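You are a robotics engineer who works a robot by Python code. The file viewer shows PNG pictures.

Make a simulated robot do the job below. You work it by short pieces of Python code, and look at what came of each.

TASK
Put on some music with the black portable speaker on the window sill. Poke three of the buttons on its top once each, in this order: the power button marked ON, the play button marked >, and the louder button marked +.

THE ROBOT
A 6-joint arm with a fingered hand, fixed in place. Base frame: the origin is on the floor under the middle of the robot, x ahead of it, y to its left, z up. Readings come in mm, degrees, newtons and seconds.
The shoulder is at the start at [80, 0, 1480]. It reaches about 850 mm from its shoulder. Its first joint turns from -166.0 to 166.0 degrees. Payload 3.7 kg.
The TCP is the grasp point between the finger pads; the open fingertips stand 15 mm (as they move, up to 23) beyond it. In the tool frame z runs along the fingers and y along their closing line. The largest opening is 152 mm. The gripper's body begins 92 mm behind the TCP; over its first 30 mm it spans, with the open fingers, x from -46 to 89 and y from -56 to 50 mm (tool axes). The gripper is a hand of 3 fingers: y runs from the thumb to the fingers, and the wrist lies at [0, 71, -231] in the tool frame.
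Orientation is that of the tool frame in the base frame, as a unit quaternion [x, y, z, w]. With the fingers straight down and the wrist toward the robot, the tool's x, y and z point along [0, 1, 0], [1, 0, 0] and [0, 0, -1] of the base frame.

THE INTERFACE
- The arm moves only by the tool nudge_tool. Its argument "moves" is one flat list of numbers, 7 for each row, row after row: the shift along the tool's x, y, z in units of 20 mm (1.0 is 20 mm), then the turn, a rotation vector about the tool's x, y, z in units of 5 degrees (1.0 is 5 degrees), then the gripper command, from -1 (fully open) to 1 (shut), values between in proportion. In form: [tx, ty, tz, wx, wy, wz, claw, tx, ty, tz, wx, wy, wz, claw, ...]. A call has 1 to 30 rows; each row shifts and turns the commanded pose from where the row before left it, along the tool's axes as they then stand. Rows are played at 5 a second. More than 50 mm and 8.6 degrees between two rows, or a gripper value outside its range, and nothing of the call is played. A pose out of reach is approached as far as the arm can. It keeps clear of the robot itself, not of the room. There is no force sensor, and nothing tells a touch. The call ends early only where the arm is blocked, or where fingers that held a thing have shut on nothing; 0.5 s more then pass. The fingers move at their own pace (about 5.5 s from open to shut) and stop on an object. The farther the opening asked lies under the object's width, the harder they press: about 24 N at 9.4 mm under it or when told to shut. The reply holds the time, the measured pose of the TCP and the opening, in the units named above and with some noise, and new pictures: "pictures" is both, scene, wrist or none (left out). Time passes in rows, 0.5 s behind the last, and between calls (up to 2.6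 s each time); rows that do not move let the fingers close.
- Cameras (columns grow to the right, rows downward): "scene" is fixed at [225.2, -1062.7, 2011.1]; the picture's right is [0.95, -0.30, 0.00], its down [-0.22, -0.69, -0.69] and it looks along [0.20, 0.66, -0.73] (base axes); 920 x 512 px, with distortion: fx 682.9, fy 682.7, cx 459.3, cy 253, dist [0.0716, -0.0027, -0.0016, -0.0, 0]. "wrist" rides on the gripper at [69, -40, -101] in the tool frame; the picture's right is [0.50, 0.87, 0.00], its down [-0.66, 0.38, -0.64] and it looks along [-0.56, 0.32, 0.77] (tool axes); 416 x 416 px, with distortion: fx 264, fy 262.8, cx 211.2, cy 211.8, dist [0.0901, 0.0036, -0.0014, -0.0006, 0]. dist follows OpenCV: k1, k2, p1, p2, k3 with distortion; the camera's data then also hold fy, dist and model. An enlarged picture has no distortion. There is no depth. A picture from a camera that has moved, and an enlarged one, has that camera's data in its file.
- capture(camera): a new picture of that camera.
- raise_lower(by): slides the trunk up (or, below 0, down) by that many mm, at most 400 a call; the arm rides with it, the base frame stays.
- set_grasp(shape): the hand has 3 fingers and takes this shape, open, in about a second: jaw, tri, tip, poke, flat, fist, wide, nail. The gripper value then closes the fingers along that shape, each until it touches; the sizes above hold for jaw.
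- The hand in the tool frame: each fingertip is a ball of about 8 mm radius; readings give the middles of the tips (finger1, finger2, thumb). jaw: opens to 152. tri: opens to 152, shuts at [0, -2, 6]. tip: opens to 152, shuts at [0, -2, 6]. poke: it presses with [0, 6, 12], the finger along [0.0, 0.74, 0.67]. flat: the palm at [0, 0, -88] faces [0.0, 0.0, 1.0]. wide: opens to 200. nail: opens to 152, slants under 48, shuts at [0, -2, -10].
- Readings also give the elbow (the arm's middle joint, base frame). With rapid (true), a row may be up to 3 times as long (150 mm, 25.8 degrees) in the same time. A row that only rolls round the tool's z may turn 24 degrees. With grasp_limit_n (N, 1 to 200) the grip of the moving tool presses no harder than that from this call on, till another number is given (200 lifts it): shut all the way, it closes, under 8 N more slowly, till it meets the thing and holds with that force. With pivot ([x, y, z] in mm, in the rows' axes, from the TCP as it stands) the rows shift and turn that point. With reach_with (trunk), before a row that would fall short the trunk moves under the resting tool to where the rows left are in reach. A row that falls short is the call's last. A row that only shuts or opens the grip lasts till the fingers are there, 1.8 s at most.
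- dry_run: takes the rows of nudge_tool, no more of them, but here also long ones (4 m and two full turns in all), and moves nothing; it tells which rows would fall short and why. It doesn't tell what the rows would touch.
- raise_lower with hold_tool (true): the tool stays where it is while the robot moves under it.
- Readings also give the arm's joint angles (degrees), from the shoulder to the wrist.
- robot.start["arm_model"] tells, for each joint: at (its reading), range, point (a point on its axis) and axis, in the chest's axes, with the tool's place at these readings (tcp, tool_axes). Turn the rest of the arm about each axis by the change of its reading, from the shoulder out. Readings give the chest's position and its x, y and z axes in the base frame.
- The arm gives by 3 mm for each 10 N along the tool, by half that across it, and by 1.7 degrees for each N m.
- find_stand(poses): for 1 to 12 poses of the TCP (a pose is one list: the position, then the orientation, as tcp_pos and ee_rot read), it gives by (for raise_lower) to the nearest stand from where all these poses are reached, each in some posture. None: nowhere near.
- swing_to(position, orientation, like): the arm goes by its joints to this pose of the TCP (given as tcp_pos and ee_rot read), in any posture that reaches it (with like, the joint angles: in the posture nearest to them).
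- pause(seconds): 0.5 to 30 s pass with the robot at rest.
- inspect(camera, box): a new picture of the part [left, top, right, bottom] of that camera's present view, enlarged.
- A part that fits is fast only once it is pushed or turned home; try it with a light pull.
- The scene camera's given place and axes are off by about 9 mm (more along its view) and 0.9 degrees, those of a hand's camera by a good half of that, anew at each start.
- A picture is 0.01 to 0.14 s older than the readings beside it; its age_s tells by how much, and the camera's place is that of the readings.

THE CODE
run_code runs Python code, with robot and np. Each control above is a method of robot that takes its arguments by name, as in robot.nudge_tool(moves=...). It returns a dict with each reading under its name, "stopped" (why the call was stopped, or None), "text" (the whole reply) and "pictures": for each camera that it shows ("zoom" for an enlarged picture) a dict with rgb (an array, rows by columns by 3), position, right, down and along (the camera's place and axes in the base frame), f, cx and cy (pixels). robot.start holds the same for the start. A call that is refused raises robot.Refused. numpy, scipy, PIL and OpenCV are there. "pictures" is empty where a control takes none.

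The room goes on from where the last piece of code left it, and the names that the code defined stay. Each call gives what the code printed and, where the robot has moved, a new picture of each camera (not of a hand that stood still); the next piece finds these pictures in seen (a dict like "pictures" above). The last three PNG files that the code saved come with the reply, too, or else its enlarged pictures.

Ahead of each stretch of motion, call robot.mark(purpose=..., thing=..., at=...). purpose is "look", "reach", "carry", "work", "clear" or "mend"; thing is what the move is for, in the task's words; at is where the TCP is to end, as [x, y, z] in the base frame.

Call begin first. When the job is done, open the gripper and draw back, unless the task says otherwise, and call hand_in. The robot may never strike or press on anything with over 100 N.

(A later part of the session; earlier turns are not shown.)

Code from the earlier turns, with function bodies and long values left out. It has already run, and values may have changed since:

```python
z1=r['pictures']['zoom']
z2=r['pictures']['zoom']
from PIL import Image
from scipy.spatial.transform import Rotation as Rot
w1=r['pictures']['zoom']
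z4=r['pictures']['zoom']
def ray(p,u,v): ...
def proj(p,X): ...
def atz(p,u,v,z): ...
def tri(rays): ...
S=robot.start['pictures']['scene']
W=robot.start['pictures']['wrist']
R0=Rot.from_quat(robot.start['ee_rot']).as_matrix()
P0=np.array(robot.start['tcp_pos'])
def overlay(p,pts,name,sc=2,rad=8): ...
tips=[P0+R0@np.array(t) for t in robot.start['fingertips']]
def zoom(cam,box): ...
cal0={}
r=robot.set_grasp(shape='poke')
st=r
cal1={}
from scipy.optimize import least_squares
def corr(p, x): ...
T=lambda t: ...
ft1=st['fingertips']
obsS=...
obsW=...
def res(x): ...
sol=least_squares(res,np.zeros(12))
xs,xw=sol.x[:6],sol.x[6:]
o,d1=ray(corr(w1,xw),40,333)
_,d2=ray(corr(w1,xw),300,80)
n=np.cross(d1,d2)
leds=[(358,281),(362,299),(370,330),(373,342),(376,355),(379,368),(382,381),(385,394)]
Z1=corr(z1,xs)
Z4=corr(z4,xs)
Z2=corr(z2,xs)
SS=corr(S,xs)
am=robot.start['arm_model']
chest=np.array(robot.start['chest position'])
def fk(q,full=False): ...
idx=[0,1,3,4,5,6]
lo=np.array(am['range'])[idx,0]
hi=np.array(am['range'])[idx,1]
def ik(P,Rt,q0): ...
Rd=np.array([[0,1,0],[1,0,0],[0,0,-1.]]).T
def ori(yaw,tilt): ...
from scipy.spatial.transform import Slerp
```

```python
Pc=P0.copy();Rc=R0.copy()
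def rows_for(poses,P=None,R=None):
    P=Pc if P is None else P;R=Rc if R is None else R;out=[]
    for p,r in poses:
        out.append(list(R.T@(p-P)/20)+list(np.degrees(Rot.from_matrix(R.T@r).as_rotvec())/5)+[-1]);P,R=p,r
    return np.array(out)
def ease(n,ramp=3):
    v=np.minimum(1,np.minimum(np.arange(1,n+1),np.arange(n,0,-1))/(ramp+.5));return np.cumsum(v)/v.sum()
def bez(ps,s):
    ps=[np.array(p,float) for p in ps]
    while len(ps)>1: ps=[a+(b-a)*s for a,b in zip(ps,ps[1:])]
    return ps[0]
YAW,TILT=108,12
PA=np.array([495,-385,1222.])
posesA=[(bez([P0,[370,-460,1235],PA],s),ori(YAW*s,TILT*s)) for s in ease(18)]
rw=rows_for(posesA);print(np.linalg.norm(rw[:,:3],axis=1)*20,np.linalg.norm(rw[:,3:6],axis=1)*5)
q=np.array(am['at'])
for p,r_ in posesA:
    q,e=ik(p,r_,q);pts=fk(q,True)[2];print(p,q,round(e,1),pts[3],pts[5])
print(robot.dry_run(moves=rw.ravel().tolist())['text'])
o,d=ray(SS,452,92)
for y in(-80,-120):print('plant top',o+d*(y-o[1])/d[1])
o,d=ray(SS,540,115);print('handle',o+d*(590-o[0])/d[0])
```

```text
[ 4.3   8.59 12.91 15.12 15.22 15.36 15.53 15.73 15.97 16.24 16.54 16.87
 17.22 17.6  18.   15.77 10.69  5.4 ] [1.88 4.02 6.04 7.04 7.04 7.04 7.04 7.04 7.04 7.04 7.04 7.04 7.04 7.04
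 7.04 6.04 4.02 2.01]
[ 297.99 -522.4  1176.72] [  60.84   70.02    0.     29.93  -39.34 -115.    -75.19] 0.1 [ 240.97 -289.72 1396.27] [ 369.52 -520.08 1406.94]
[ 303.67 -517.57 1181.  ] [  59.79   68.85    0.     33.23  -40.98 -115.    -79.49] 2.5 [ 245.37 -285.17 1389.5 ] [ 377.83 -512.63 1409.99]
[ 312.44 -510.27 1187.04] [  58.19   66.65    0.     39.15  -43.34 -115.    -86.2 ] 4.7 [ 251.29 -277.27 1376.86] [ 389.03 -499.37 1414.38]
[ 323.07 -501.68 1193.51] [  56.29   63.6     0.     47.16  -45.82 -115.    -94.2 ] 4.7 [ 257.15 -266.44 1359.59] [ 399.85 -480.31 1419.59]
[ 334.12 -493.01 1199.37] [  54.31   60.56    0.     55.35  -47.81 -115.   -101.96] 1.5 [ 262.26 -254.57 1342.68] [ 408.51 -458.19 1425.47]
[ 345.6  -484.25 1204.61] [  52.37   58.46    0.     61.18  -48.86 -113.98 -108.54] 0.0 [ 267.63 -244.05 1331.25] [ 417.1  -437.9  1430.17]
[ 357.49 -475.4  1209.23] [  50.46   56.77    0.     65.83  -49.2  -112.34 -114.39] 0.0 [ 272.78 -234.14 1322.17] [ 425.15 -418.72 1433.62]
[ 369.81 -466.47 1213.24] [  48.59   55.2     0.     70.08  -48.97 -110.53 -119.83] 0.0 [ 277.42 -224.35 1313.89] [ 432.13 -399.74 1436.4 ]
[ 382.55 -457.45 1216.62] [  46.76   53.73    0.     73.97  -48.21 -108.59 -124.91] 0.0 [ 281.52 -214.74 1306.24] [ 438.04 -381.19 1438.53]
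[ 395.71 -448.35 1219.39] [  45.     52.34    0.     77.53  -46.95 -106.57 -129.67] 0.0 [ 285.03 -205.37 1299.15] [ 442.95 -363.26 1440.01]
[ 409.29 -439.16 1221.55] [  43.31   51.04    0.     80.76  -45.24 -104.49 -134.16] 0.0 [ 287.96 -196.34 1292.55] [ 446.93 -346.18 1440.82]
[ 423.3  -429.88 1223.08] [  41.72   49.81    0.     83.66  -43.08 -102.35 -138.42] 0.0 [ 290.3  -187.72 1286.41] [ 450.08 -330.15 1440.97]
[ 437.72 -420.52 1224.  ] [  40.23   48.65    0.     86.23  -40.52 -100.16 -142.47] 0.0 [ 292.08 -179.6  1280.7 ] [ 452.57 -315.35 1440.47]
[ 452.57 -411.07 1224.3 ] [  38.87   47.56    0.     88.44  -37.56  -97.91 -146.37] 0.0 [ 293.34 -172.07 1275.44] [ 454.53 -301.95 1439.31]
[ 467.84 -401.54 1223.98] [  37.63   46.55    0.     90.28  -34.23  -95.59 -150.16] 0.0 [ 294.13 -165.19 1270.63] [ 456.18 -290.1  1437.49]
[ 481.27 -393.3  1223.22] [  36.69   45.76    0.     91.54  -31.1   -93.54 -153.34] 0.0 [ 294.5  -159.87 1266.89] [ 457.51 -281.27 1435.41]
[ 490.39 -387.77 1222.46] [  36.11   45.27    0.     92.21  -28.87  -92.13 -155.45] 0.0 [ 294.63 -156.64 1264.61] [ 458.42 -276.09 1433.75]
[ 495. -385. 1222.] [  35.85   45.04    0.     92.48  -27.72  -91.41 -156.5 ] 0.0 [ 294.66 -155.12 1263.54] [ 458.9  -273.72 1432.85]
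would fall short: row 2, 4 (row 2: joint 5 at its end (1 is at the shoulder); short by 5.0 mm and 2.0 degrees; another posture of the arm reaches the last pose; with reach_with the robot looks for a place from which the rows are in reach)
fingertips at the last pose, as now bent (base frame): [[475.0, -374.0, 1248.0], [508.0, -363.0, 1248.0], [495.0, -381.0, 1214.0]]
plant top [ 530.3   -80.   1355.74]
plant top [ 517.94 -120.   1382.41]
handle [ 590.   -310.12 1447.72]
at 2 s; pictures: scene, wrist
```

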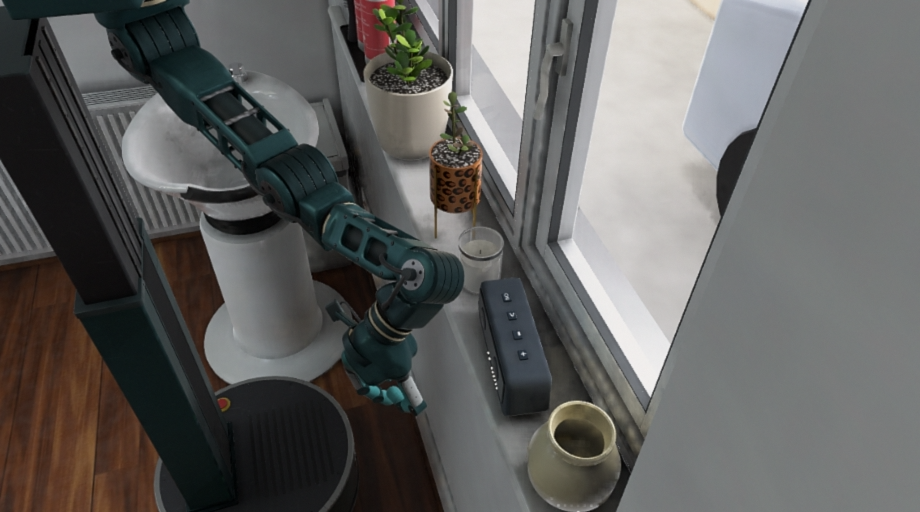

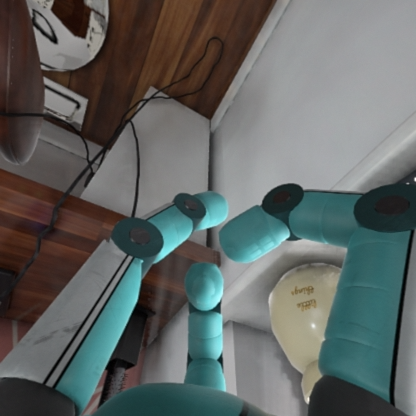

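```python
q0=np.array(am['at']);qH,e=ik(np.array([535,-368,1190.]),ori(YAW,TILT),q);print(qH,e)
off=P0-fk(q0)[0];Roff=fk(q0)[1].T@R0
def pathpose(s):
    p,r_=fk(q0+(qH-q0)*s)
    r_=Rot.from_matrix(r_@Roff).as_matrix()
    return bez([P0,[400,-445,1245],[535,-368,1190]],s),r_
posesA=[pathpose(.68*s) for s in ease(14)]
rw=rows_for(posesA);print(np.linalg.norm(rw[:,:3],axis=1)*20,np.linalg.norm(rw[:,3:6],axis=1)*5)
q=q0.copy()
for p,r_ in posesA:
    q,e=ik(p,r_,q);pts=fk(q,True)[2];print(p,q,round(e,1),pts[5],r_[:,2],r_[:,1])
print(robot.dry_run(moves=rw.ravel().tolist())['text'])
Ct=R0.T@np.array([W['right'],W['down'],W['along']]).T;tt=R0.T@(W['position']-P0);print(Ct,tt)
def wcam(P,R):
    p=dict(W);p['position']=P+R@tt;p['right'],p['down'],p['along']=(R@Ct).T;return p
B0=[atz(Z2,u,v,1142) for u,v in[(395,85),(426,194),(459,309),(493,430)]];print(B0)
print([proj(corr(wcam(*posesA[-1]),xw),b) for b in B0])
print([proj(corr(wcam(*pathpose(1)),xw),b) for b in B0])
```

```text
[  31.51   45.19    0.     83.61  -30.89  -85.35 -149.48] 5.448642074049207e-13
[ 5.07 10.07 14.96 17.27 17.11 17.   16.94 16.93 16.96 17.05 17.19 14.87
 10.    5.03] [1.9  3.8  5.71 6.67 6.67 6.67 6.67 6.66 6.65 6.64 6.62 5.66 3.76 1.88]
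[ 298.77 -522.09 1176.86] [  61.08   69.93    0.     30.36  -38.55 -115.    -75.31] 0.9 [ 367.24 -521.11 1407.92] [ 0.01  0.   -1.  ] [1.   0.03 0.01]
[ 305.97 -516.67 1181.36] [  60.4    68.89    0.     33.7   -38.78 -115.    -79.29] 4.4 [ 372.23 -515.7  1412.52] [ 0.03  0.01 -1.  ] [0.99 0.1  0.03]
[ 316.89 -508.55 1187.58] [  59.35   67.06    0.     39.22  -39.05 -115.    -85.27] 8.1 [ 379.08 -505.87 1418.85] [ 0.05  0.01 -1.  ] [0.98 0.2  0.05]
[ 329.84 -499.1  1194.  ] [  58.04   64.64    0.     46.14  -39.23 -115.    -92.1 ] 10.1 [ 386.15 -491.66 1425.52] [ 0.07  0.02 -1.  ] [0.95 0.31 0.07]
[ 343.   -489.67 1199.53] [  56.6    62.2     0.     53.05  -39.22 -115.    -98.58] 9.5 [ 392.51 -474.95 1431.7 ] [ 0.08  0.03 -1.  ] [0.91 0.41 0.08]
[ 356.37 -480.25 1204.18] [  55.05   59.97    0.     59.48  -39.01 -115.   -104.58] 6.7 [ 398.55 -456.65 1437.61] [ 0.09  0.03 -1.  ] [0.85 0.52 0.09]
[ 369.96 -470.86 1207.93] [  53.4    58.05    0.     65.24  -38.61 -115.   -110.1 ] 2.0 [ 404.47 -437.59 1443.32] [ 0.09  0.04 -0.99] [0.79 0.61 0.1 ]
[ 383.76 -461.49 1210.8 ] [  51.7    56.77    0.     69.02  -37.86 -114.   -114.83] 0.0 [ 411.92 -420.98 1446.82] [ 0.1   0.04 -0.99] [0.71 0.7  0.09]
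[ 397.77 -452.13 1212.78] [  49.95   55.77    0.     71.71  -36.94 -112.3  -119.07] 0.0 [ 420.4  -405.59 1448.28] [ 0.09  0.04 -1.  ] [0.62 0.78 0.09]
[ 412.   -442.8  1213.87] [  48.13   54.78    0.     74.06  -35.99 -110.38 -123.07] 0.0 [ 429.14 -390.02 1448.52] [ 0.09  0.03 -1.  ] [0.53 0.84 0.07]
[ 426.44 -433.49 1214.07] [  46.24   53.79    0.     76.11  -35.05 -108.22 -126.87] 0.0 [ 438.04 -374.24 1447.51] [ 0.08  0.02 -1.  ] [0.43 0.9  0.05]
[ 438.99 -425.52 1213.54] [  44.56   52.92    0.     77.66  -34.28 -106.19 -129.99] 0.0 [ 445.74 -360.53 1445.64] [ 0.08  0.01 -1.  ] [0.34 0.94 0.03]
[ 447.44 -420.22 1212.82] [  43.42   52.32    0.     78.59  -33.79 -104.74 -132.01] 0.0 [ 450.89 -351.3  1443.86] [ 0.07 -0.01 -1.  ] [0.28 0.96 0.02]
[ 451.69 -417.57 1212.35] [  42.85   52.01    0.     79.02  -33.56 -103.98 -133.  ] 0.0 [ 453.46 -346.65 1442.8 ] [ 0.07 -0.01 -1.  ] [0.25 0.97 0.01]
would fall short: row 2, 3, 4 (row 2: joint 5 at its end (1 is at the shoulder); short by 11.0 mm and 4.0 degrees; another posture of the arm reaches the last pose; with reach_with the robot looks for a place from which the rows are in reach)
fingertips at the last pose, as now bent (base frame): [[437.0, -402.0, 1240.0], [470.0, -411.0, 1242.0], [455.0, -412.0, 1205.0]]
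[[ 0.5  -0.66 -0.56]
 [ 0.87  0.38  0.32]
 [ 0.   -0.64  0.76]] [ 69.01 -37.73 -98.71]
[array([ 535.36, -374.92, 1142.  ]), array([ 529.94, -413.73, 1142.  ]), array([ 524.57, -452.75, 1142.  ]), array([ 519.02, -491.76, 1142.  ])]
[array([229.14, 230.83]), array([190.3 , 218.65]), array([147.54, 205.35]), array([ 99.81, 190.39])]
[array([210.45, 164.76]), array([174.25, 110.28]), array([127.65,  39.72]), array([ 63.33, -59.31])]
at 2 s; pictures: scene, wrist
```

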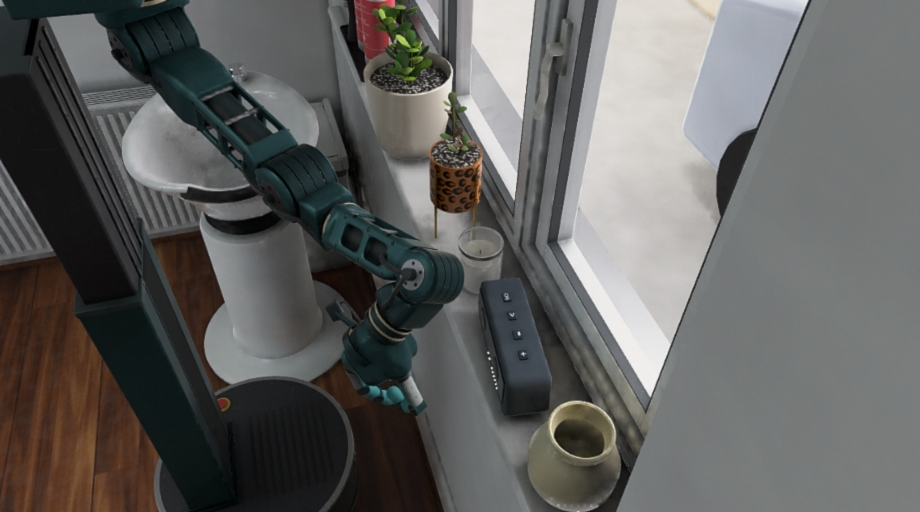

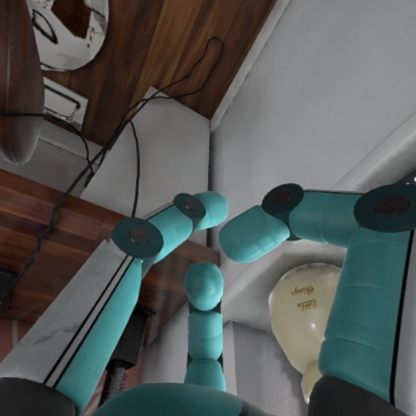

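```python
PA=np.array([493,-405,1222.]);RA=ori(85,4)
qA,e=ik(PA,RA,q);print(qA,e)
def jpose(s):
    p,r_=fk(q0+(qA-q0)*s)
    return p+off*(1-s),Rot.from_matrix(r_).as_matrix()
posesA=[jpose(s) for s in ease(15)]
rw=rows_for(posesA);print(np.linalg.norm(rw[:,:3],axis=1)*20,np.linalg.norm(rw[:,3:6],axis=1)*5)
for p,r_ in posesA: print(p,r_[:,2],r_[:,1])
print(robot.dry_run(moves=rw.ravel().tolist())['text'])
print([proj(corr(wcam(*posesA[-1]),xw),b) for b in B0])
```

```text
[  37.16   55.37    0.     72.34  -36.48  -98.49 -137.37] 1.4742496281661654e-13
[ 6.8  13.43 19.7  22.29 21.54 20.79 20.03 19.28 18.56 17.86 17.19 16.59
 13.79  8.99  4.44] [1.92 3.98 5.97 6.97 6.98 6.98 6.97 6.96 6.94 6.92 6.9  6.87 5.86 3.89
 1.94]
[ 301.82 -523.33 1174.98] [ 0.01 -0.   -1.  ] [1.   0.04 0.01]
[ 314.8  -520.06 1176.05] [ 0.02  0.   -1.  ] [0.99 0.1  0.02]
[ 333.57 -514.39 1177.94] [ 0.04  0.01 -1.  ] [0.98 0.2  0.04]
[ 354.34 -506.74 1180.52] [ 0.06  0.02 -1.  ] [0.95 0.32 0.06]
[ 373.87 -498.12 1183.46] [ 0.07  0.03 -1.  ] [0.9  0.43 0.07]
[ 392.11 -488.7  1186.73] [ 0.07  0.03 -1.  ] [0.84 0.54 0.08]
[ 409.08 -478.66 1190.28] [ 0.07  0.04 -1.  ] [0.77 0.64 0.08]
[ 424.78 -468.14 1194.11] [ 0.06  0.04 -1.  ] [0.69 0.72 0.07]
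[ 439.26 -457.29 1198.22] [ 0.05  0.03 -1.  ] [0.59 0.8  0.06]
[ 452.57 -446.23 1202.62] [ 0.04  0.02 -1.  ] [0.49 0.87 0.04]
[ 464.78 -435.09 1207.34] [ 0.03  0.   -1.  ] [0.39 0.92 0.02]
[ 475.97 -423.94 1212.4 ] [ 0.02 -0.02 -1.  ] [ 0.28  0.96 -0.01]
[ 484.81 -414.43 1217.04] [ 0.   -0.04 -1.  ] [ 0.18  0.98 -0.04]
[ 490.34 -408.13 1220.31] [-0.   -0.06 -1.  ] [ 0.12  0.99 -0.06]
[ 493. -405. 1222.] [-0.01 -0.07 -1.  ] [ 0.09  0.99 -0.07]
every row is in reach
fingertips at the last pose, as now bent (base frame): [[478.0, -390.0, 1250.0], [512.0, -393.0, 1250.0], [495.0, -399.0, 1214.0]]
[array([222.59, 201.91]), array([183.47, 179.66]), array([139.  , 154.34]), array([ 87.41, 124.56])]
at 2 s; pictures: scene, wrist
```

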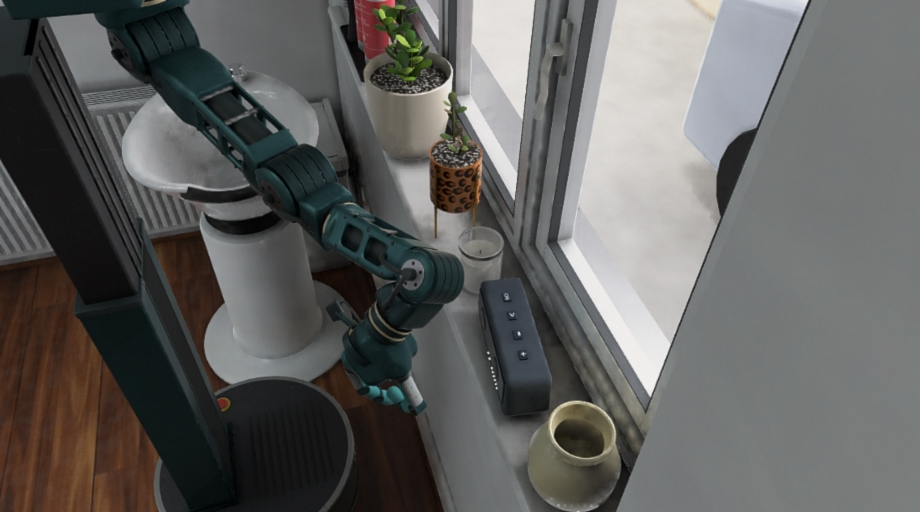

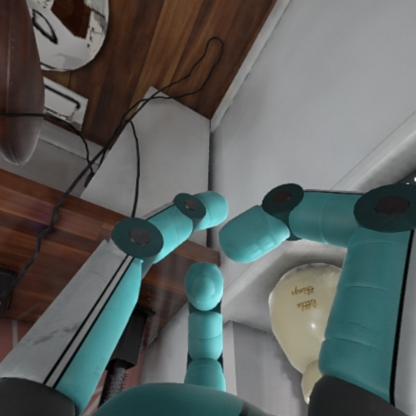

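```python
led0=zoom('scene',[465,325,550,410])
robot.mark(purpose='reach',thing='power button marked ON on the black portable speaker',at=PA.tolist())
def go(poses,pictures='both'):
    global Pc,Rc,st
    rw=rows_for(poses)
    st=robot.nudge_tool(moves=rw.ravel().tolist(),pictures=pictures) if pictures else robot.nudge_tool(moves=rw.ravel().tolist())
    Pc,Rc=poses[-1]
    Rm=Rot.from_quat(st['ee_rot']).as_matrix()
    print(st['text']);print('stopped',st['stopped'],'err',np.array(st['tcp_pos'])-Pc,np.degrees(Rot.from_matrix(Rm@Rc.T).as_rotvec()))
    return st
stA=go(posesA)
A={}
A['w']=zoom('wrist',[50,50,270,270])
A['s']=zoom('scene',[440,240,580,380])
A['w2']=zoom('wrist',[0,0,208,208])
print({a:b for a,b in A['w'].items() if a!='rgb'});print({a:b for a,b in stA['pictures']['wrist'].items() if a!='rgb'})
```

```text
time_s: 5.1
tcp_pos: [494.6, -405.2, 1220.2]
ee_rot: [0.045, 0.998, -0.037, -0.001]
opening: 0.0
shape: poke
fingertips: [[17.3, 10.3, -33.1], [-17.1, 10.1, -32.9], [-0.6, 0.1, 6.1]]
joint angles: [37.0, 55.1, 0.0, 72.6, -36.8, -98.4, -137.0]
elbow: [319.7, -182.0, 1314.3]
joints allow a turn about the tool's z of: [50.0, -40.0]
trunk travel left (down, up): [-840.0, 0.0]
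chest position: [-1.0, 0.8, 1479.8]
chest axes: [[1.0, 0.0, -0.0001], [0.0, 1.0, 0.0001], [0.0001, -0.0001, 1.0]]
stopped None err [ 1.6 -0.2 -1.8] [-0.25 -0.05 -0.16]
{'position': array([ 423.3, -431.2, 1323. ]), 'right': array([-0.42,  0.91, -0.07]), 'down': array([0.7 , 0.37, 0.61]), 'along': array([ 0.58,  0.21, -0.79]), 'f': 511.7, 'cx': 302.1, 'cy': 303.3, 'age_s': 0.023}
{'position': array([ 423.3, -431.2, 1323. ]), 'right': array([-0.42,  0.91, -0.07]), 'down': array([0.7 , 0.37, 0.61]), 'along': array([ 0.58,  0.21, -0.79]), 'f': 264.0, 'cx': 211.2, 'cy': 211.8, 'fy': 262.8, 'dist': array([ 0.09,  0.  , -0.  , -0.  ,  0.  ]), 'model': 'radial', 'age_s': 0.023}
at 5 s; pictures: scene, wrist, 030_zoom.png, 031_zoom.png, 032_zoom.png
```

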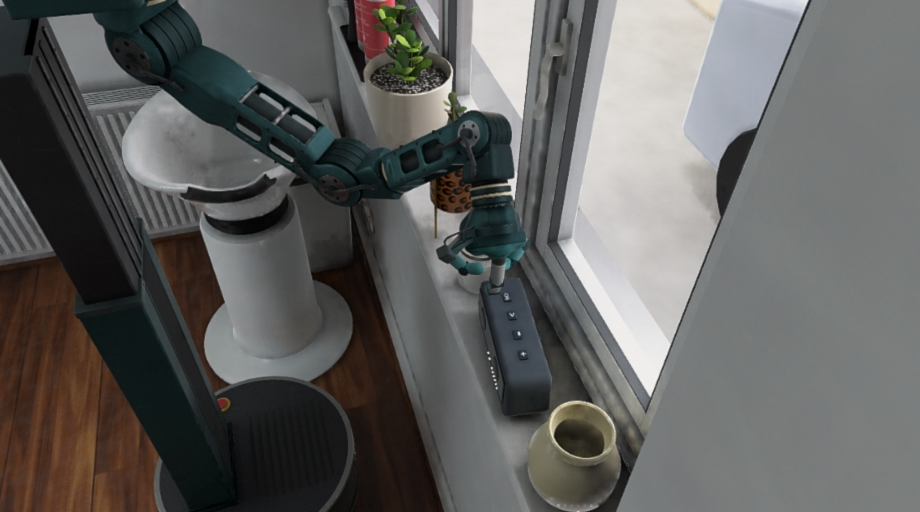

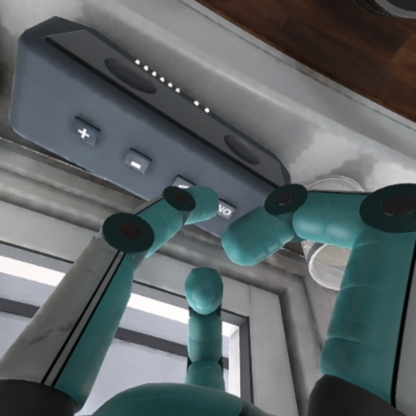

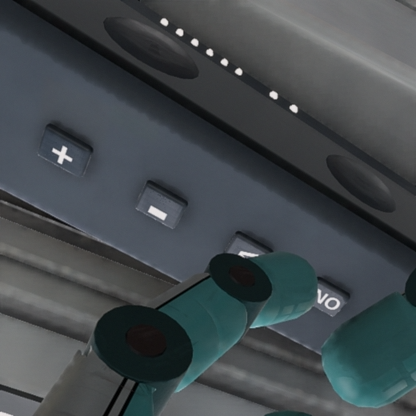

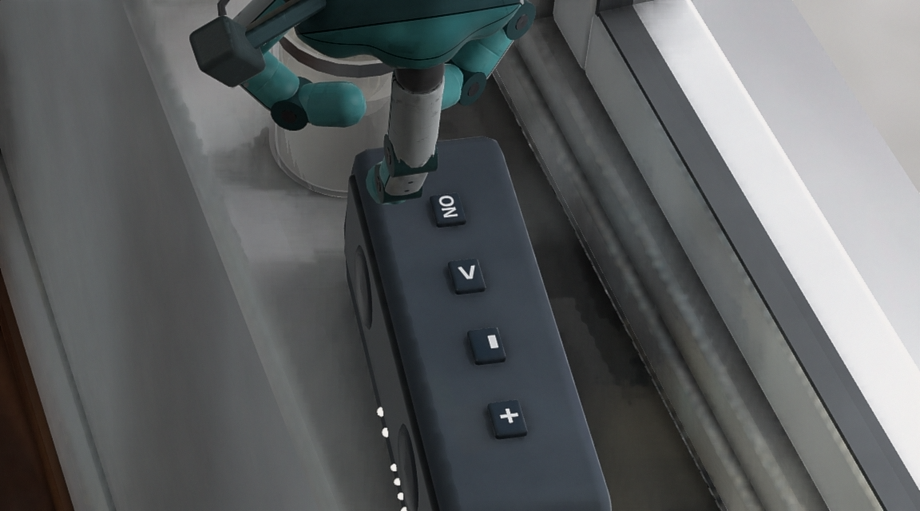

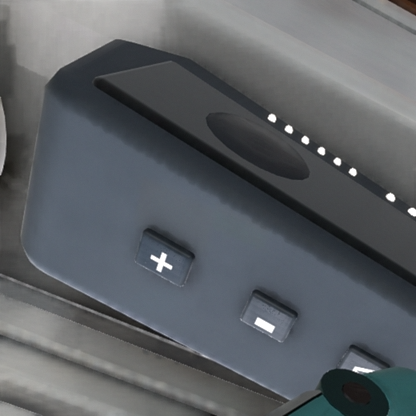

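```python
from scipy import ndimage as ndi
def blobs(p,th=170,mn=8):
    g=p['rgb'].astype(float).min(2);lab,n=ndi.label(g>th);out=[]
    for i in range(1,n+1):
        m=lab==i
        if mn<=m.sum()<2500:
            y,x=np.nonzero(m);out.append((round(x.mean(),1),round(y.mean(),1),int(m.sum())))
    return out
def meas(s): return np.array(s['tcp_pos']),Rot.from_quat(s['ee_rot']).as_matrix()
P,R=meas(stA);print(R.T@(A['w']['position']-P));print(R.T@np.array([A['w'][k] for k in('right','down','along')]).T)
print(fk(stA['joint angles'])[0]-P)
for n_,p in(('z2',z2),('led0',led0),('Aw',A['w']),('w2',cal1['w2'])): print(n_,[tuple(map(float,b)) for b in blobs(p)])
A['tip']=zoom('wrist',[150,170,300,320])
A['s2']=zoom('scene',[440,230,550,315])
Image.fromarray(led0['rgb']).save('a.png')
tipsA=[P+R@np.array(t) for t in stA['fingertips']]
overlay(corr(A['tip'],xw),tipsA,'b.png');overlay(corr(A['s2'],xs),tipsA+[A['w']['position']],'c.png')
```

```text
[  68.54  -39.83 -100.22]
[[ 0.5  -0.66 -0.56]
 [ 0.87  0.38  0.32]
 [ 0.   -0.64  0.77]]
[-1.16  0.72  0.79]
z2 [(391.9, 71.9, 183.0), (397.0, 90.5, 191.0), (427.1, 189.5, 241.0), (468.5, 303.3, 244.0), (283.0, 419.2, 111.0), (495.2, 425.1, 251.0), (291.1, 453.0, 111.0), (305.0, 508.1, 39.0)]
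led0 [(528.9, 51.3, 252.0), (343.1, 167.6, 108.0), (555.7, 173.5, 248.0), (351.2, 201.5, 109.0), (365.2, 259.4, 88.0), (370.8, 283.0, 87.0), (376.6, 306.9, 91.0), (382.3, 330.8, 88.0), (388.1, 355.2, 88.0), (394.2, 379.8, 92.0), (810.0, 479.4, 2281.0), (852.5, 474.0, 8.0)]
Aw [(164.1, 21.7, 36.0), (179.4, 31.8, 36.0), (194.4, 41.9, 34.0), (209.6, 52.0, 32.0), (224.2, 61.8, 34.0), (238.5, 71.2, 32.0), (273.3, 94.5, 41.0), (293.3, 108.1, 39.0), (61.9, 154.6, 134.0), (157.0, 212.6, 122.0), (247.0, 253.8, 57.0), (320.8, 296.5, 64.0), (332.0, 303.2, 83.0), (4.4, 414.0, 32.0)]
w2 [(404.8, 179.2, 138.0), (376.9, 194.3, 10.0)]
at 5 s; pictures: a.png, b.png, c.png
```

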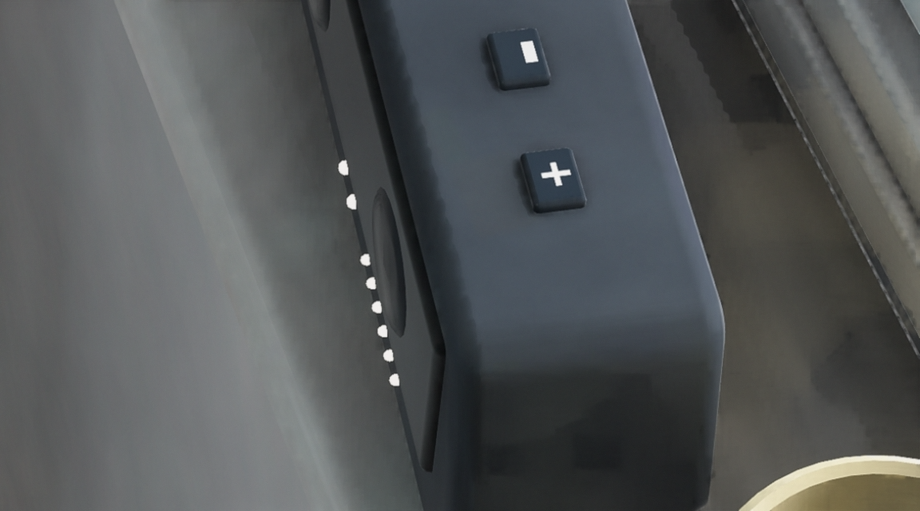

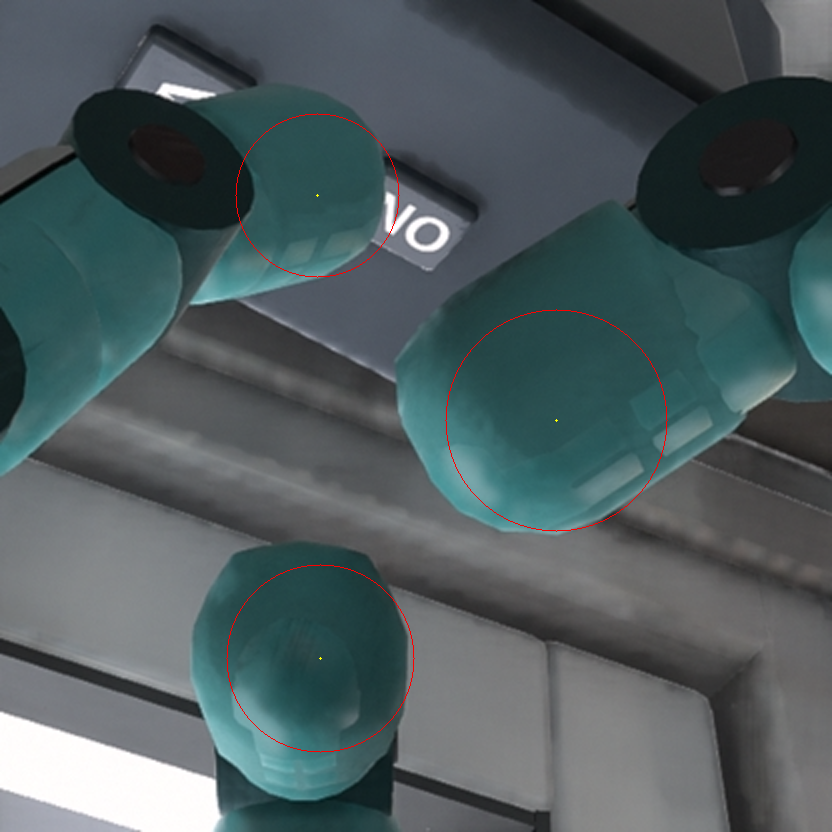

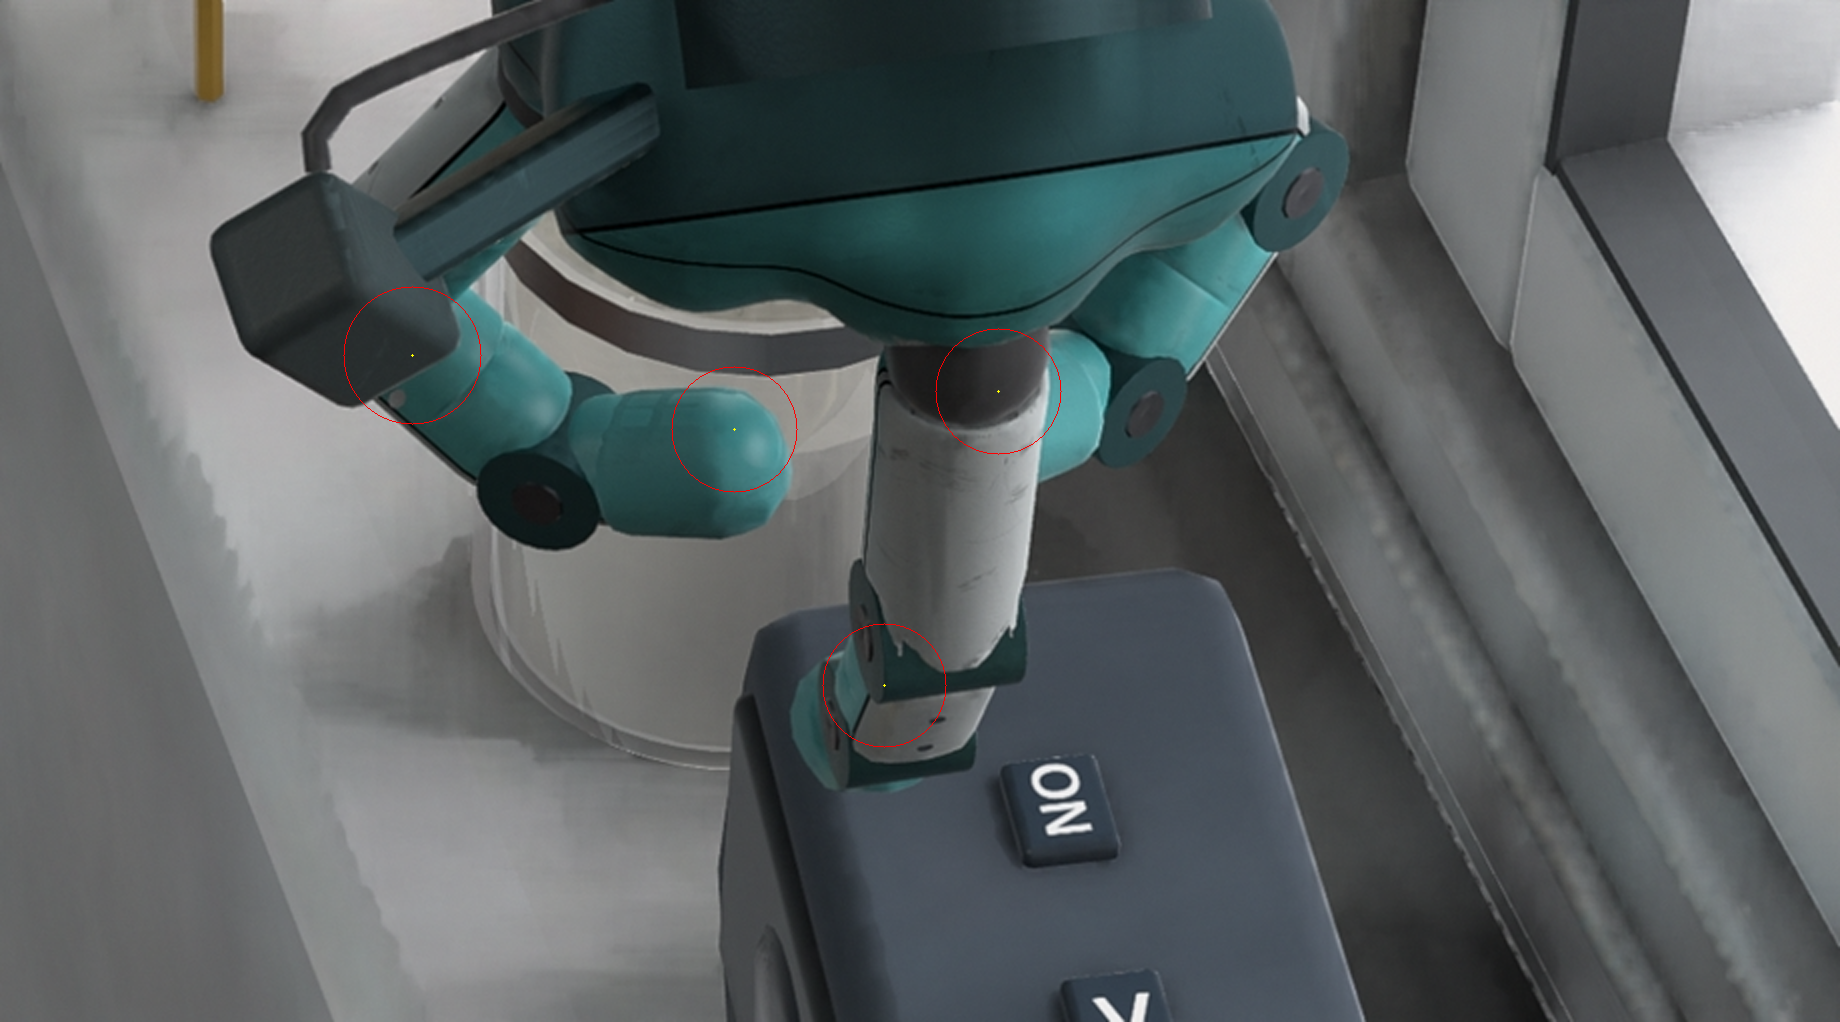

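```python
tt=np.array([69.,-39.9,-101])
a_=np.radians(40.1)
Ct=np.array([[.5,np.sqrt(3)/2,0],[-np.sqrt(3)/2*np.cos(a_),.5*np.cos(a_),-np.sin(a_)],[-np.sqrt(3)/2*np.sin(a_),.5*np.sin(a_),np.cos(a_)]]).T
def campose(w):
    R=Rot.from_matrix(np.array([w['right'],w['down'],w['along']]).T@Ct.T).as_matrix();return w['position']-R@tt,R
Pt0,Rt0=campose(W);PtA,RtA=campose(A['w'])
print(Pt0,PtA,np.degrees(Rot.from_matrix(Rt0.T@R0).as_rotvec()),np.degrees(Rot.from_matrix(RtA.T@meas(stA)[1]).as_rotvec()))
f0=[Pt0+Rt0@np.array(t) for t in([72.8,42,6.1],[-72.8,42,6.1],[0,-84,6.1])]
fp=[[17.3,10,-33],[-17.3,10,-33],[0,0,6.1]]
fA=[PtA+RtA@np.array(t) for t in fp]
fixS=[(cal0['sT'],f0[2],(153,245)),(cal0['sT'],f0[1],(767,373)),(A['s2'],fA[0],(359,231)),(A['s2'],fA[2],(432,361))]
fixW=[(cal0['wL'],f0[2],(70,115)),(cal0['wR'],f0[0],(312,110)),(cal0['wM'],f0[1],(206,89)),(A['tip'],fA[2],(144,92)),(A['tip'],fA[0],(266,199)),(A['tip'],fA[1],(150,326))]
# feature observations: name -> list of (camera kind, picture, uv)
obs={}
def add(n,k,p,uv): obs.setdefault(n,[]).append((k,p,np.array(uv[:2],float)))
for n,uv in zip(['O','N','>','-','+'],[(391.9,71.9),(397,90.5),(427.1,189.5),(468.5,303.3),(495.2,425.1)]): add(n,'s',z2,uv)
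for i,uv in enumerate([(343.1,167.6),(351.2,201.5),(365.2,259.4),(370.8,283),(376.6,306.9),(382.3,330.8),(388.1,355.2),(394.2,379.8)]): add('L%d'%i,'s',led0,uv)
for i,uv in enumerate([(164.1,21.7),(179.4,31.8),(194.4,41.9),(209.6,52),(224.2,61.8),(238.5,71.2),(273.3,94.5),(293.3,108.1)][::-1]): add('L%d'%i,'w',A['w'],uv)
add('+','w',A['w'],(61.9,154.6));add('-','w',A['w'],(157,212.6));add('O','w',A['w'],(332,303.2))
def bundle(extra=[],verbose=True):
    names=list(obs)
    def res(x):
        e=[];X=dict(zip(names,x[12:].reshape(-1,3)))
        for p,Y,uv in fixS: e+=list((proj(corr(p,x[:6]),Y)-uv)/p['f']*1000/1.2)
        for p,Y,uv in fixW: e+=list((proj(corr(p,x[6:12]),Y)-uv)/p['f']*((Y-p['position'])@p['along'])/1.2)
        for n,k,p,uv in [(n,)+o for n in names for o in obs[n]]+extra:
            d=(X[n]-p['position'])@p['along']
            e+=list((proj(corr(p,x[:6] if k=='s' else x[6:12]),X[n])-uv)/p['f']*d/.35)
        for n in('O','N','>','-'): e.append((X[n][2]-X['+'][2])/.2)
        for i in range(1,8): e.append((X['L%d'%i][2]-X['L0'][2])/.3)
        e+=list(x[:3]/.7)+list(x[3:6]/np.array([6,6,10]))+list(x[6:9]/.5)+list(x[9:12]/np.array([4,4,6]))
        return np.array(e)
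    x0=np.r_[xs,xw,np.concatenate([atz(corr(obs[n][0][1],xs),*obs[n][0][2],1075 if n[0]=='L' else 1142) for n in names])]
    s=least_squares(res,x0);sd=np.sqrt(np.diag(np.linalg.inv(s.jac.T@s.jac)))
    X=dict(zip(names,s.x[12:].reshape(-1,3)))
    print('cost',s.cost,s.x[:12])
    if verbose:
        print(sd[:12]);print(s.fun)
        for i,n in enumerate(names): print(n,X[n],sd[12+3*i:15+3*i])
    return s.x[:6],s.x[6:12],X
xs,xw,X=bundle()
print([proj(corr(cal1['w2'],xw),X['L%d'%i]) for i in range(8)])
```

```text
[ 297.18 -524.96 1172.25] [ 495.08 -405.53 1219.35] [-0.11  0.1  -0.01] [-0.06 -0.03 -0.14]
cost 10.556122184584575 [ 1.08  0.78 -0.73 -1.22 -0.6  -1.69  0.55  0.16  0.25  3.33 -2.64 -8.7 ]
[0.23 0.24 0.22 4.57 4.39 3.39 0.31 0.39 0.24 1.15 0.93 1.06]
[ 0.52  0.3  -0.77  0.25  0.22 -0.26 -0.28 -0.88  0.59 -1.43 -1.16 -1.21
 -0.66 -0.15  1.04  0.59  0.04  1.02 -0.05  0.71 -0.04 -0.06 -0.06 -0.01
 -0.   -0.   -0.    0.   -0.15  0.34  0.09  0.32 -0.3   0.14 -0.15  0.35
  0.05 -0.2  -0.08 -0.15 -0.02 -0.06 -0.05 -0.02 -0.02  0.04  0.01  0.04
  0.09 -0.06  0.03 -0.1   0.06 -0.08 -0.01 -0.08  0.15  0.16  0.22 -0.04
  0.13  0.04  0.12 -0.09  0.13 -0.12  0.02 -0.15 -0.02  0.    0.    0.06
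 -0.03  0.01 -0.01 -0.03  0.12  0.05 -0.04  1.54  1.12 -1.05 -0.2  -0.1
 -0.17  1.11  0.33  0.5   0.83 -0.66 -1.45]
O [ 539.14 -371.48 1147.7 ] [1.1  1.03 1.35]
N [ 538.15 -378.35 1147.7 ] [1.11 1.08 1.35]
> [ 533.78 -414.   1147.7 ] [1.04 0.99 1.35]
- [ 530.6  -453.78 1147.71] [0.93 0.78 1.33]
+ [ 523.09 -492.73 1147.7 ] [0.88 0.77 1.33]
L0 [ 495.9  -416.65 1061.29] [1.08 1.19 1.85]
L1 [ 494.22 -428.43 1061.28] [1.07 1.15 1.88]
L2 [ 491.51 -448.15 1061.3 ] [1.04 1.1  1.87]
L3 [ 490.45 -456.   1061.29] [1.04 1.08 1.86]
L4 [ 489.37 -463.9  1061.28] [1.03 1.06 1.86]
L5 [ 488.26 -471.87 1061.33] [1.02 1.05 1.86]
L6 [ 487.16 -479.72 1061.31] [1.02 1.04 1.86]
L7 [ 486.15 -487.56 1061.28] [1.02 1.03 1.85]
[array([631.19,   8.86]), array([577.16,  45.73]), array([492.86, 103.67]), array([461.25, 125.44]), array([430.38, 146.62]), array([400.32, 167.37]), array([371.46, 187.08]), array([343.66, 206.27])]
at 5 s; pictures: none, as the robot has not moved
```

```python
add('L5','w',cal1['w2'],(404.8,179.2))
xs,xw,X=bundle()
def buttons(X):
    on=(X['O']+X['N'])/2;pl=X['+']
    return {'ON':on,'>':on+(pl-on)/3,'+':pl}
B=buttons(X);print(B)
RP=ori(YAW,TILT);tipT=np.array([0,0,6.1])
def tcp_for(b,h): return b+np.array([0,0,8.5+h])-RP@tipT
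PH=tcp_for(B['ON'],28)
sl=Slerp([0,1],Rot.from_matrix([Rc,RP]))
posesH=[(bez([Pc,[PH[0],PH[1],1215],PH],s),sl(s).as_matrix()) for s in ease(7,2)]
print(PH,robot.dry_run(moves=rows_for(posesH+[(tcp_for(B['ON'],-8),RP),(tcp_for(B['+'],20),RP),(tcp_for(B['+'],-8),RP)]).ravel().tolist())['text'])
print([proj(corr(wcam(PH,RP),xw),b) for b in B.values()])
```

```text
cost 11.619307263287965 [ 1.02  0.77 -0.82 -1.21 -1.42 -0.45  0.75 -0.16 -0.    3.99 -2.23 -9.  ]
[0.23 0.2  0.21 3.97 4.32 3.22 0.27 0.24 0.15 0.9  0.89 0.92]
[ 0.24  0.19 -0.95  0.37  0.41 -0.33 -0.12 -0.92  1.16 -1.49 -1.06 -0.99
 -0.5   0.    1.18  0.64 -0.06  1.01 -0.13  0.66 -0.29  0.23 -0.09  0.41
 -0.    0.   -0.    0.   -0.17  0.28  0.04  0.3  -0.16  0.14 -0.04  0.21
  0.04 -0.11 -0.04 -0.09 -0.03 -0.03 -0.04  0.   -0.02  0.01 -0.01  0.02
  0.1  -0.11  0.01 -0.13  0.08 -0.14 -0.03 -0.12  0.24  0.09  0.09 -0.05
 -0.07 -0.22  0.16 -0.03  0.1  -0.14  0.17 -0.18  0.   -0.21 -0.04  0.
  0.    0.04 -0.02 -0.   -0.03 -0.05  0.19  0.02 -0.07  1.46  1.1  -1.17
 -0.2  -0.24 -0.04  1.49 -0.33 -0.01  1.   -0.56 -1.5 ]
O [ 538.31 -372.58 1148.92] [0.84 0.69 1.05]
N [ 537.46 -379.33 1148.93] [0.92 0.85 1.05]
> [ 533.15 -414.87 1148.93] [0.88 0.79 1.05]
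- [ 530.05 -454.49 1148.94] [0.8  0.6  1.04]
+ [ 522.67 -493.37 1148.93] [0.8  0.63 1.03]
L0 [ 495.2  -418.16 1063.43] [0.79 0.57 1.13]
L1 [ 493.55 -429.88 1063.42] [0.8  0.57 1.17]
L2 [ 490.89 -449.5  1063.43] [0.81 0.58 1.16]
L3 [ 489.86 -457.32 1063.42] [0.81 0.58 1.16]
L4 [ 488.79 -465.18 1063.41] [0.82 0.59 1.15]
L5 [ 487.72 -473.14 1063.48] [0.83 0.57 1.12]
L6 [ 486.62 -480.94 1063.43] [0.84 0.61 1.15]
L7 [ 485.63 -488.76 1063.4 ] [0.84 0.62 1.14]
{'ON': array([ 537.88, -375.96, 1148.93]), '>': array([ 532.81, -415.09, 1148.93]), '+': array([ 522.67, -493.37, 1148.93])}
[ 537.49 -374.75 1191.4 ] every row is in reach
fingertips at the last pose, as now bent (base frame): [[502.0, -481.0, 1183.0], [534.0, -470.0, 1183.0], [524.0, -493.0, 1147.0]]
[array([216.01, 175.68]), array([179.58, 122.11]), array([ 71.1 , -39.71])]
at 5 s; pictures: scene, wrist
```

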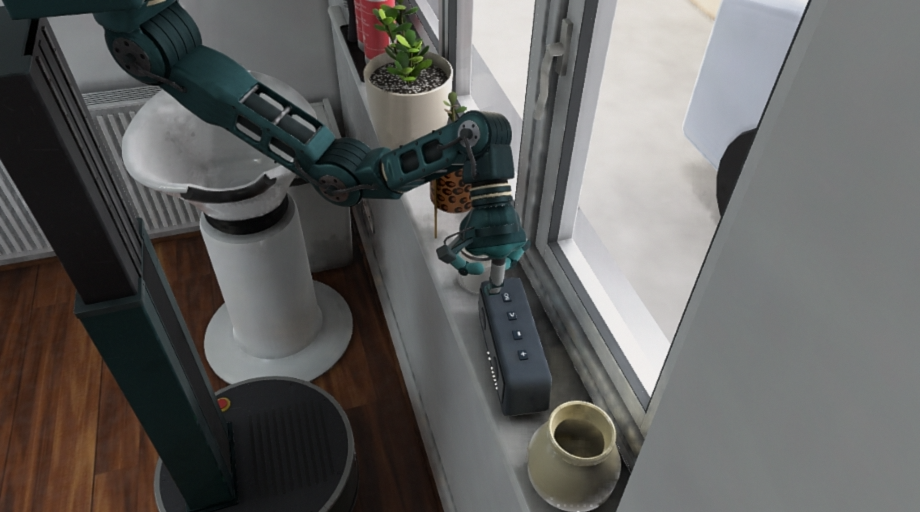

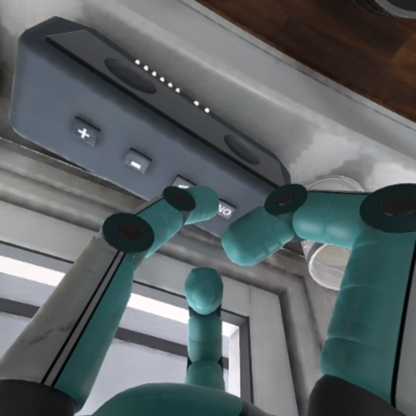

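```python
Pc,Rc=PtA.copy(),RtA.copy()
sl=Slerp([0,1],Rot.from_matrix([Rc,RP]))
posesH=[(bez([Pc,[PH[0],PH[1],1215],PH],s),sl(s).as_matrix()) for s in ease(6,2)]
robot.mark(purpose='reach',thing='power button marked ON',at=PH.tolist())
stH=go(posesH)
H={}
H['w']=zoom('wrist',[90,20,310,240])
H['w2']=zoom('wrist',[150,90,290,230])
H['s']=zoom('scene',[465,250,550,335])
PtH,RtH=campose(H['w']);print(PtH-PH,np.degrees(Rot.from_matrix(RtH@RP.T).as_rotvec()))
for n_ in('w','w2'): print(n_,[tuple(map(float,b)) for b in blobs(H[n_])]);print({n:proj(corr(H[n_],xw),X[n]) for n in X})
```

```text
time_s: 6.7
tcp_pos: [537.1, -372.3, 1191.2]
ee_rot: [-0.159, 0.982, -0.101, 0.016]
opening: 0.0
shape: poke
fingertips: [[17.3, 10.3, -33.1], [-17.1, 10.1, -32.9], [-0.6, 0.1, 6.1]]
joint angles: [32.0, 45.9, 0.0, 82.5, -30.1, -85.0, -149.9]
elbow: [308.9, -145.2, 1264.2]
joints allow a turn about the tool's z of: [80.0, -20.0]
trunk travel left (down, up): [-840.0, 0.0]
chest position: [-1.2, 0.8, 1479.8]
chest axes: [[1.0, 0.0, 0.0], [0.0, 1.0, 0.0001], [0.0, -0.0001, 1.0]]
stopped None err [-0.39  2.45 -0.2 ] [0.24 0.12 0.39]
[-0.4   1.16 -0.78] [0.41 0.17 0.36]
w [(266.2, 34.9, 35.0), (73.1, 66.4, 309.0), (281.3, 63.5, 32.0), (162.8, 185.6, 248.0), (227.3, 278.4, 167.0), (238.0, 294.8, 156.0)]
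{'O': array([238.69, 294.4 ]), 'N': array([227.67, 278.36]), '>': array([163.32, 185.5 ]), '-': array([73.68, 65.92]), '+': array([-24.7 , -92.18]), 'L0': array([279.31,  64.73]), 'L1': array([264.53,  36.1 ]), 'L2': array([238.05, -14.64]), 'L3': array([226.89, -35.88]), 'L4': array([215.35, -57.99]), 'L5': array([203.25, -81.11]), 'L6': array([ 191.14, -104.55]), 'L7': array([ 178.4 , -128.59])}
w2 [(80.4, 92.6, 601.0), (180.6, 237.2, 411.0), (197.5, 262.4, 379.0)]
{'O': array([198.16, 261.79]), 'N': array([181.01, 236.84]), '>': array([80.91, 92.37]), '-': array([-58.56, -93.68]), '+': array([-211.61, -339.65]), 'L0': array([261.35, -95.53]), 'L1': array([ 238.36, -140.07]), 'L2': array([ 197.17, -219.01]), 'L3': array([ 179.81, -252.05]), 'L4': array([ 161.85, -286.46]), 'L5': array([ 143.02, -322.42]), 'L6': array([ 124.19, -358.89]), 'L7': array([ 104.36, -396.29])}
at 7 s; pictures: scene, wrist, 039_zoom.png, 040_zoom.png, 041_zoom.png
```

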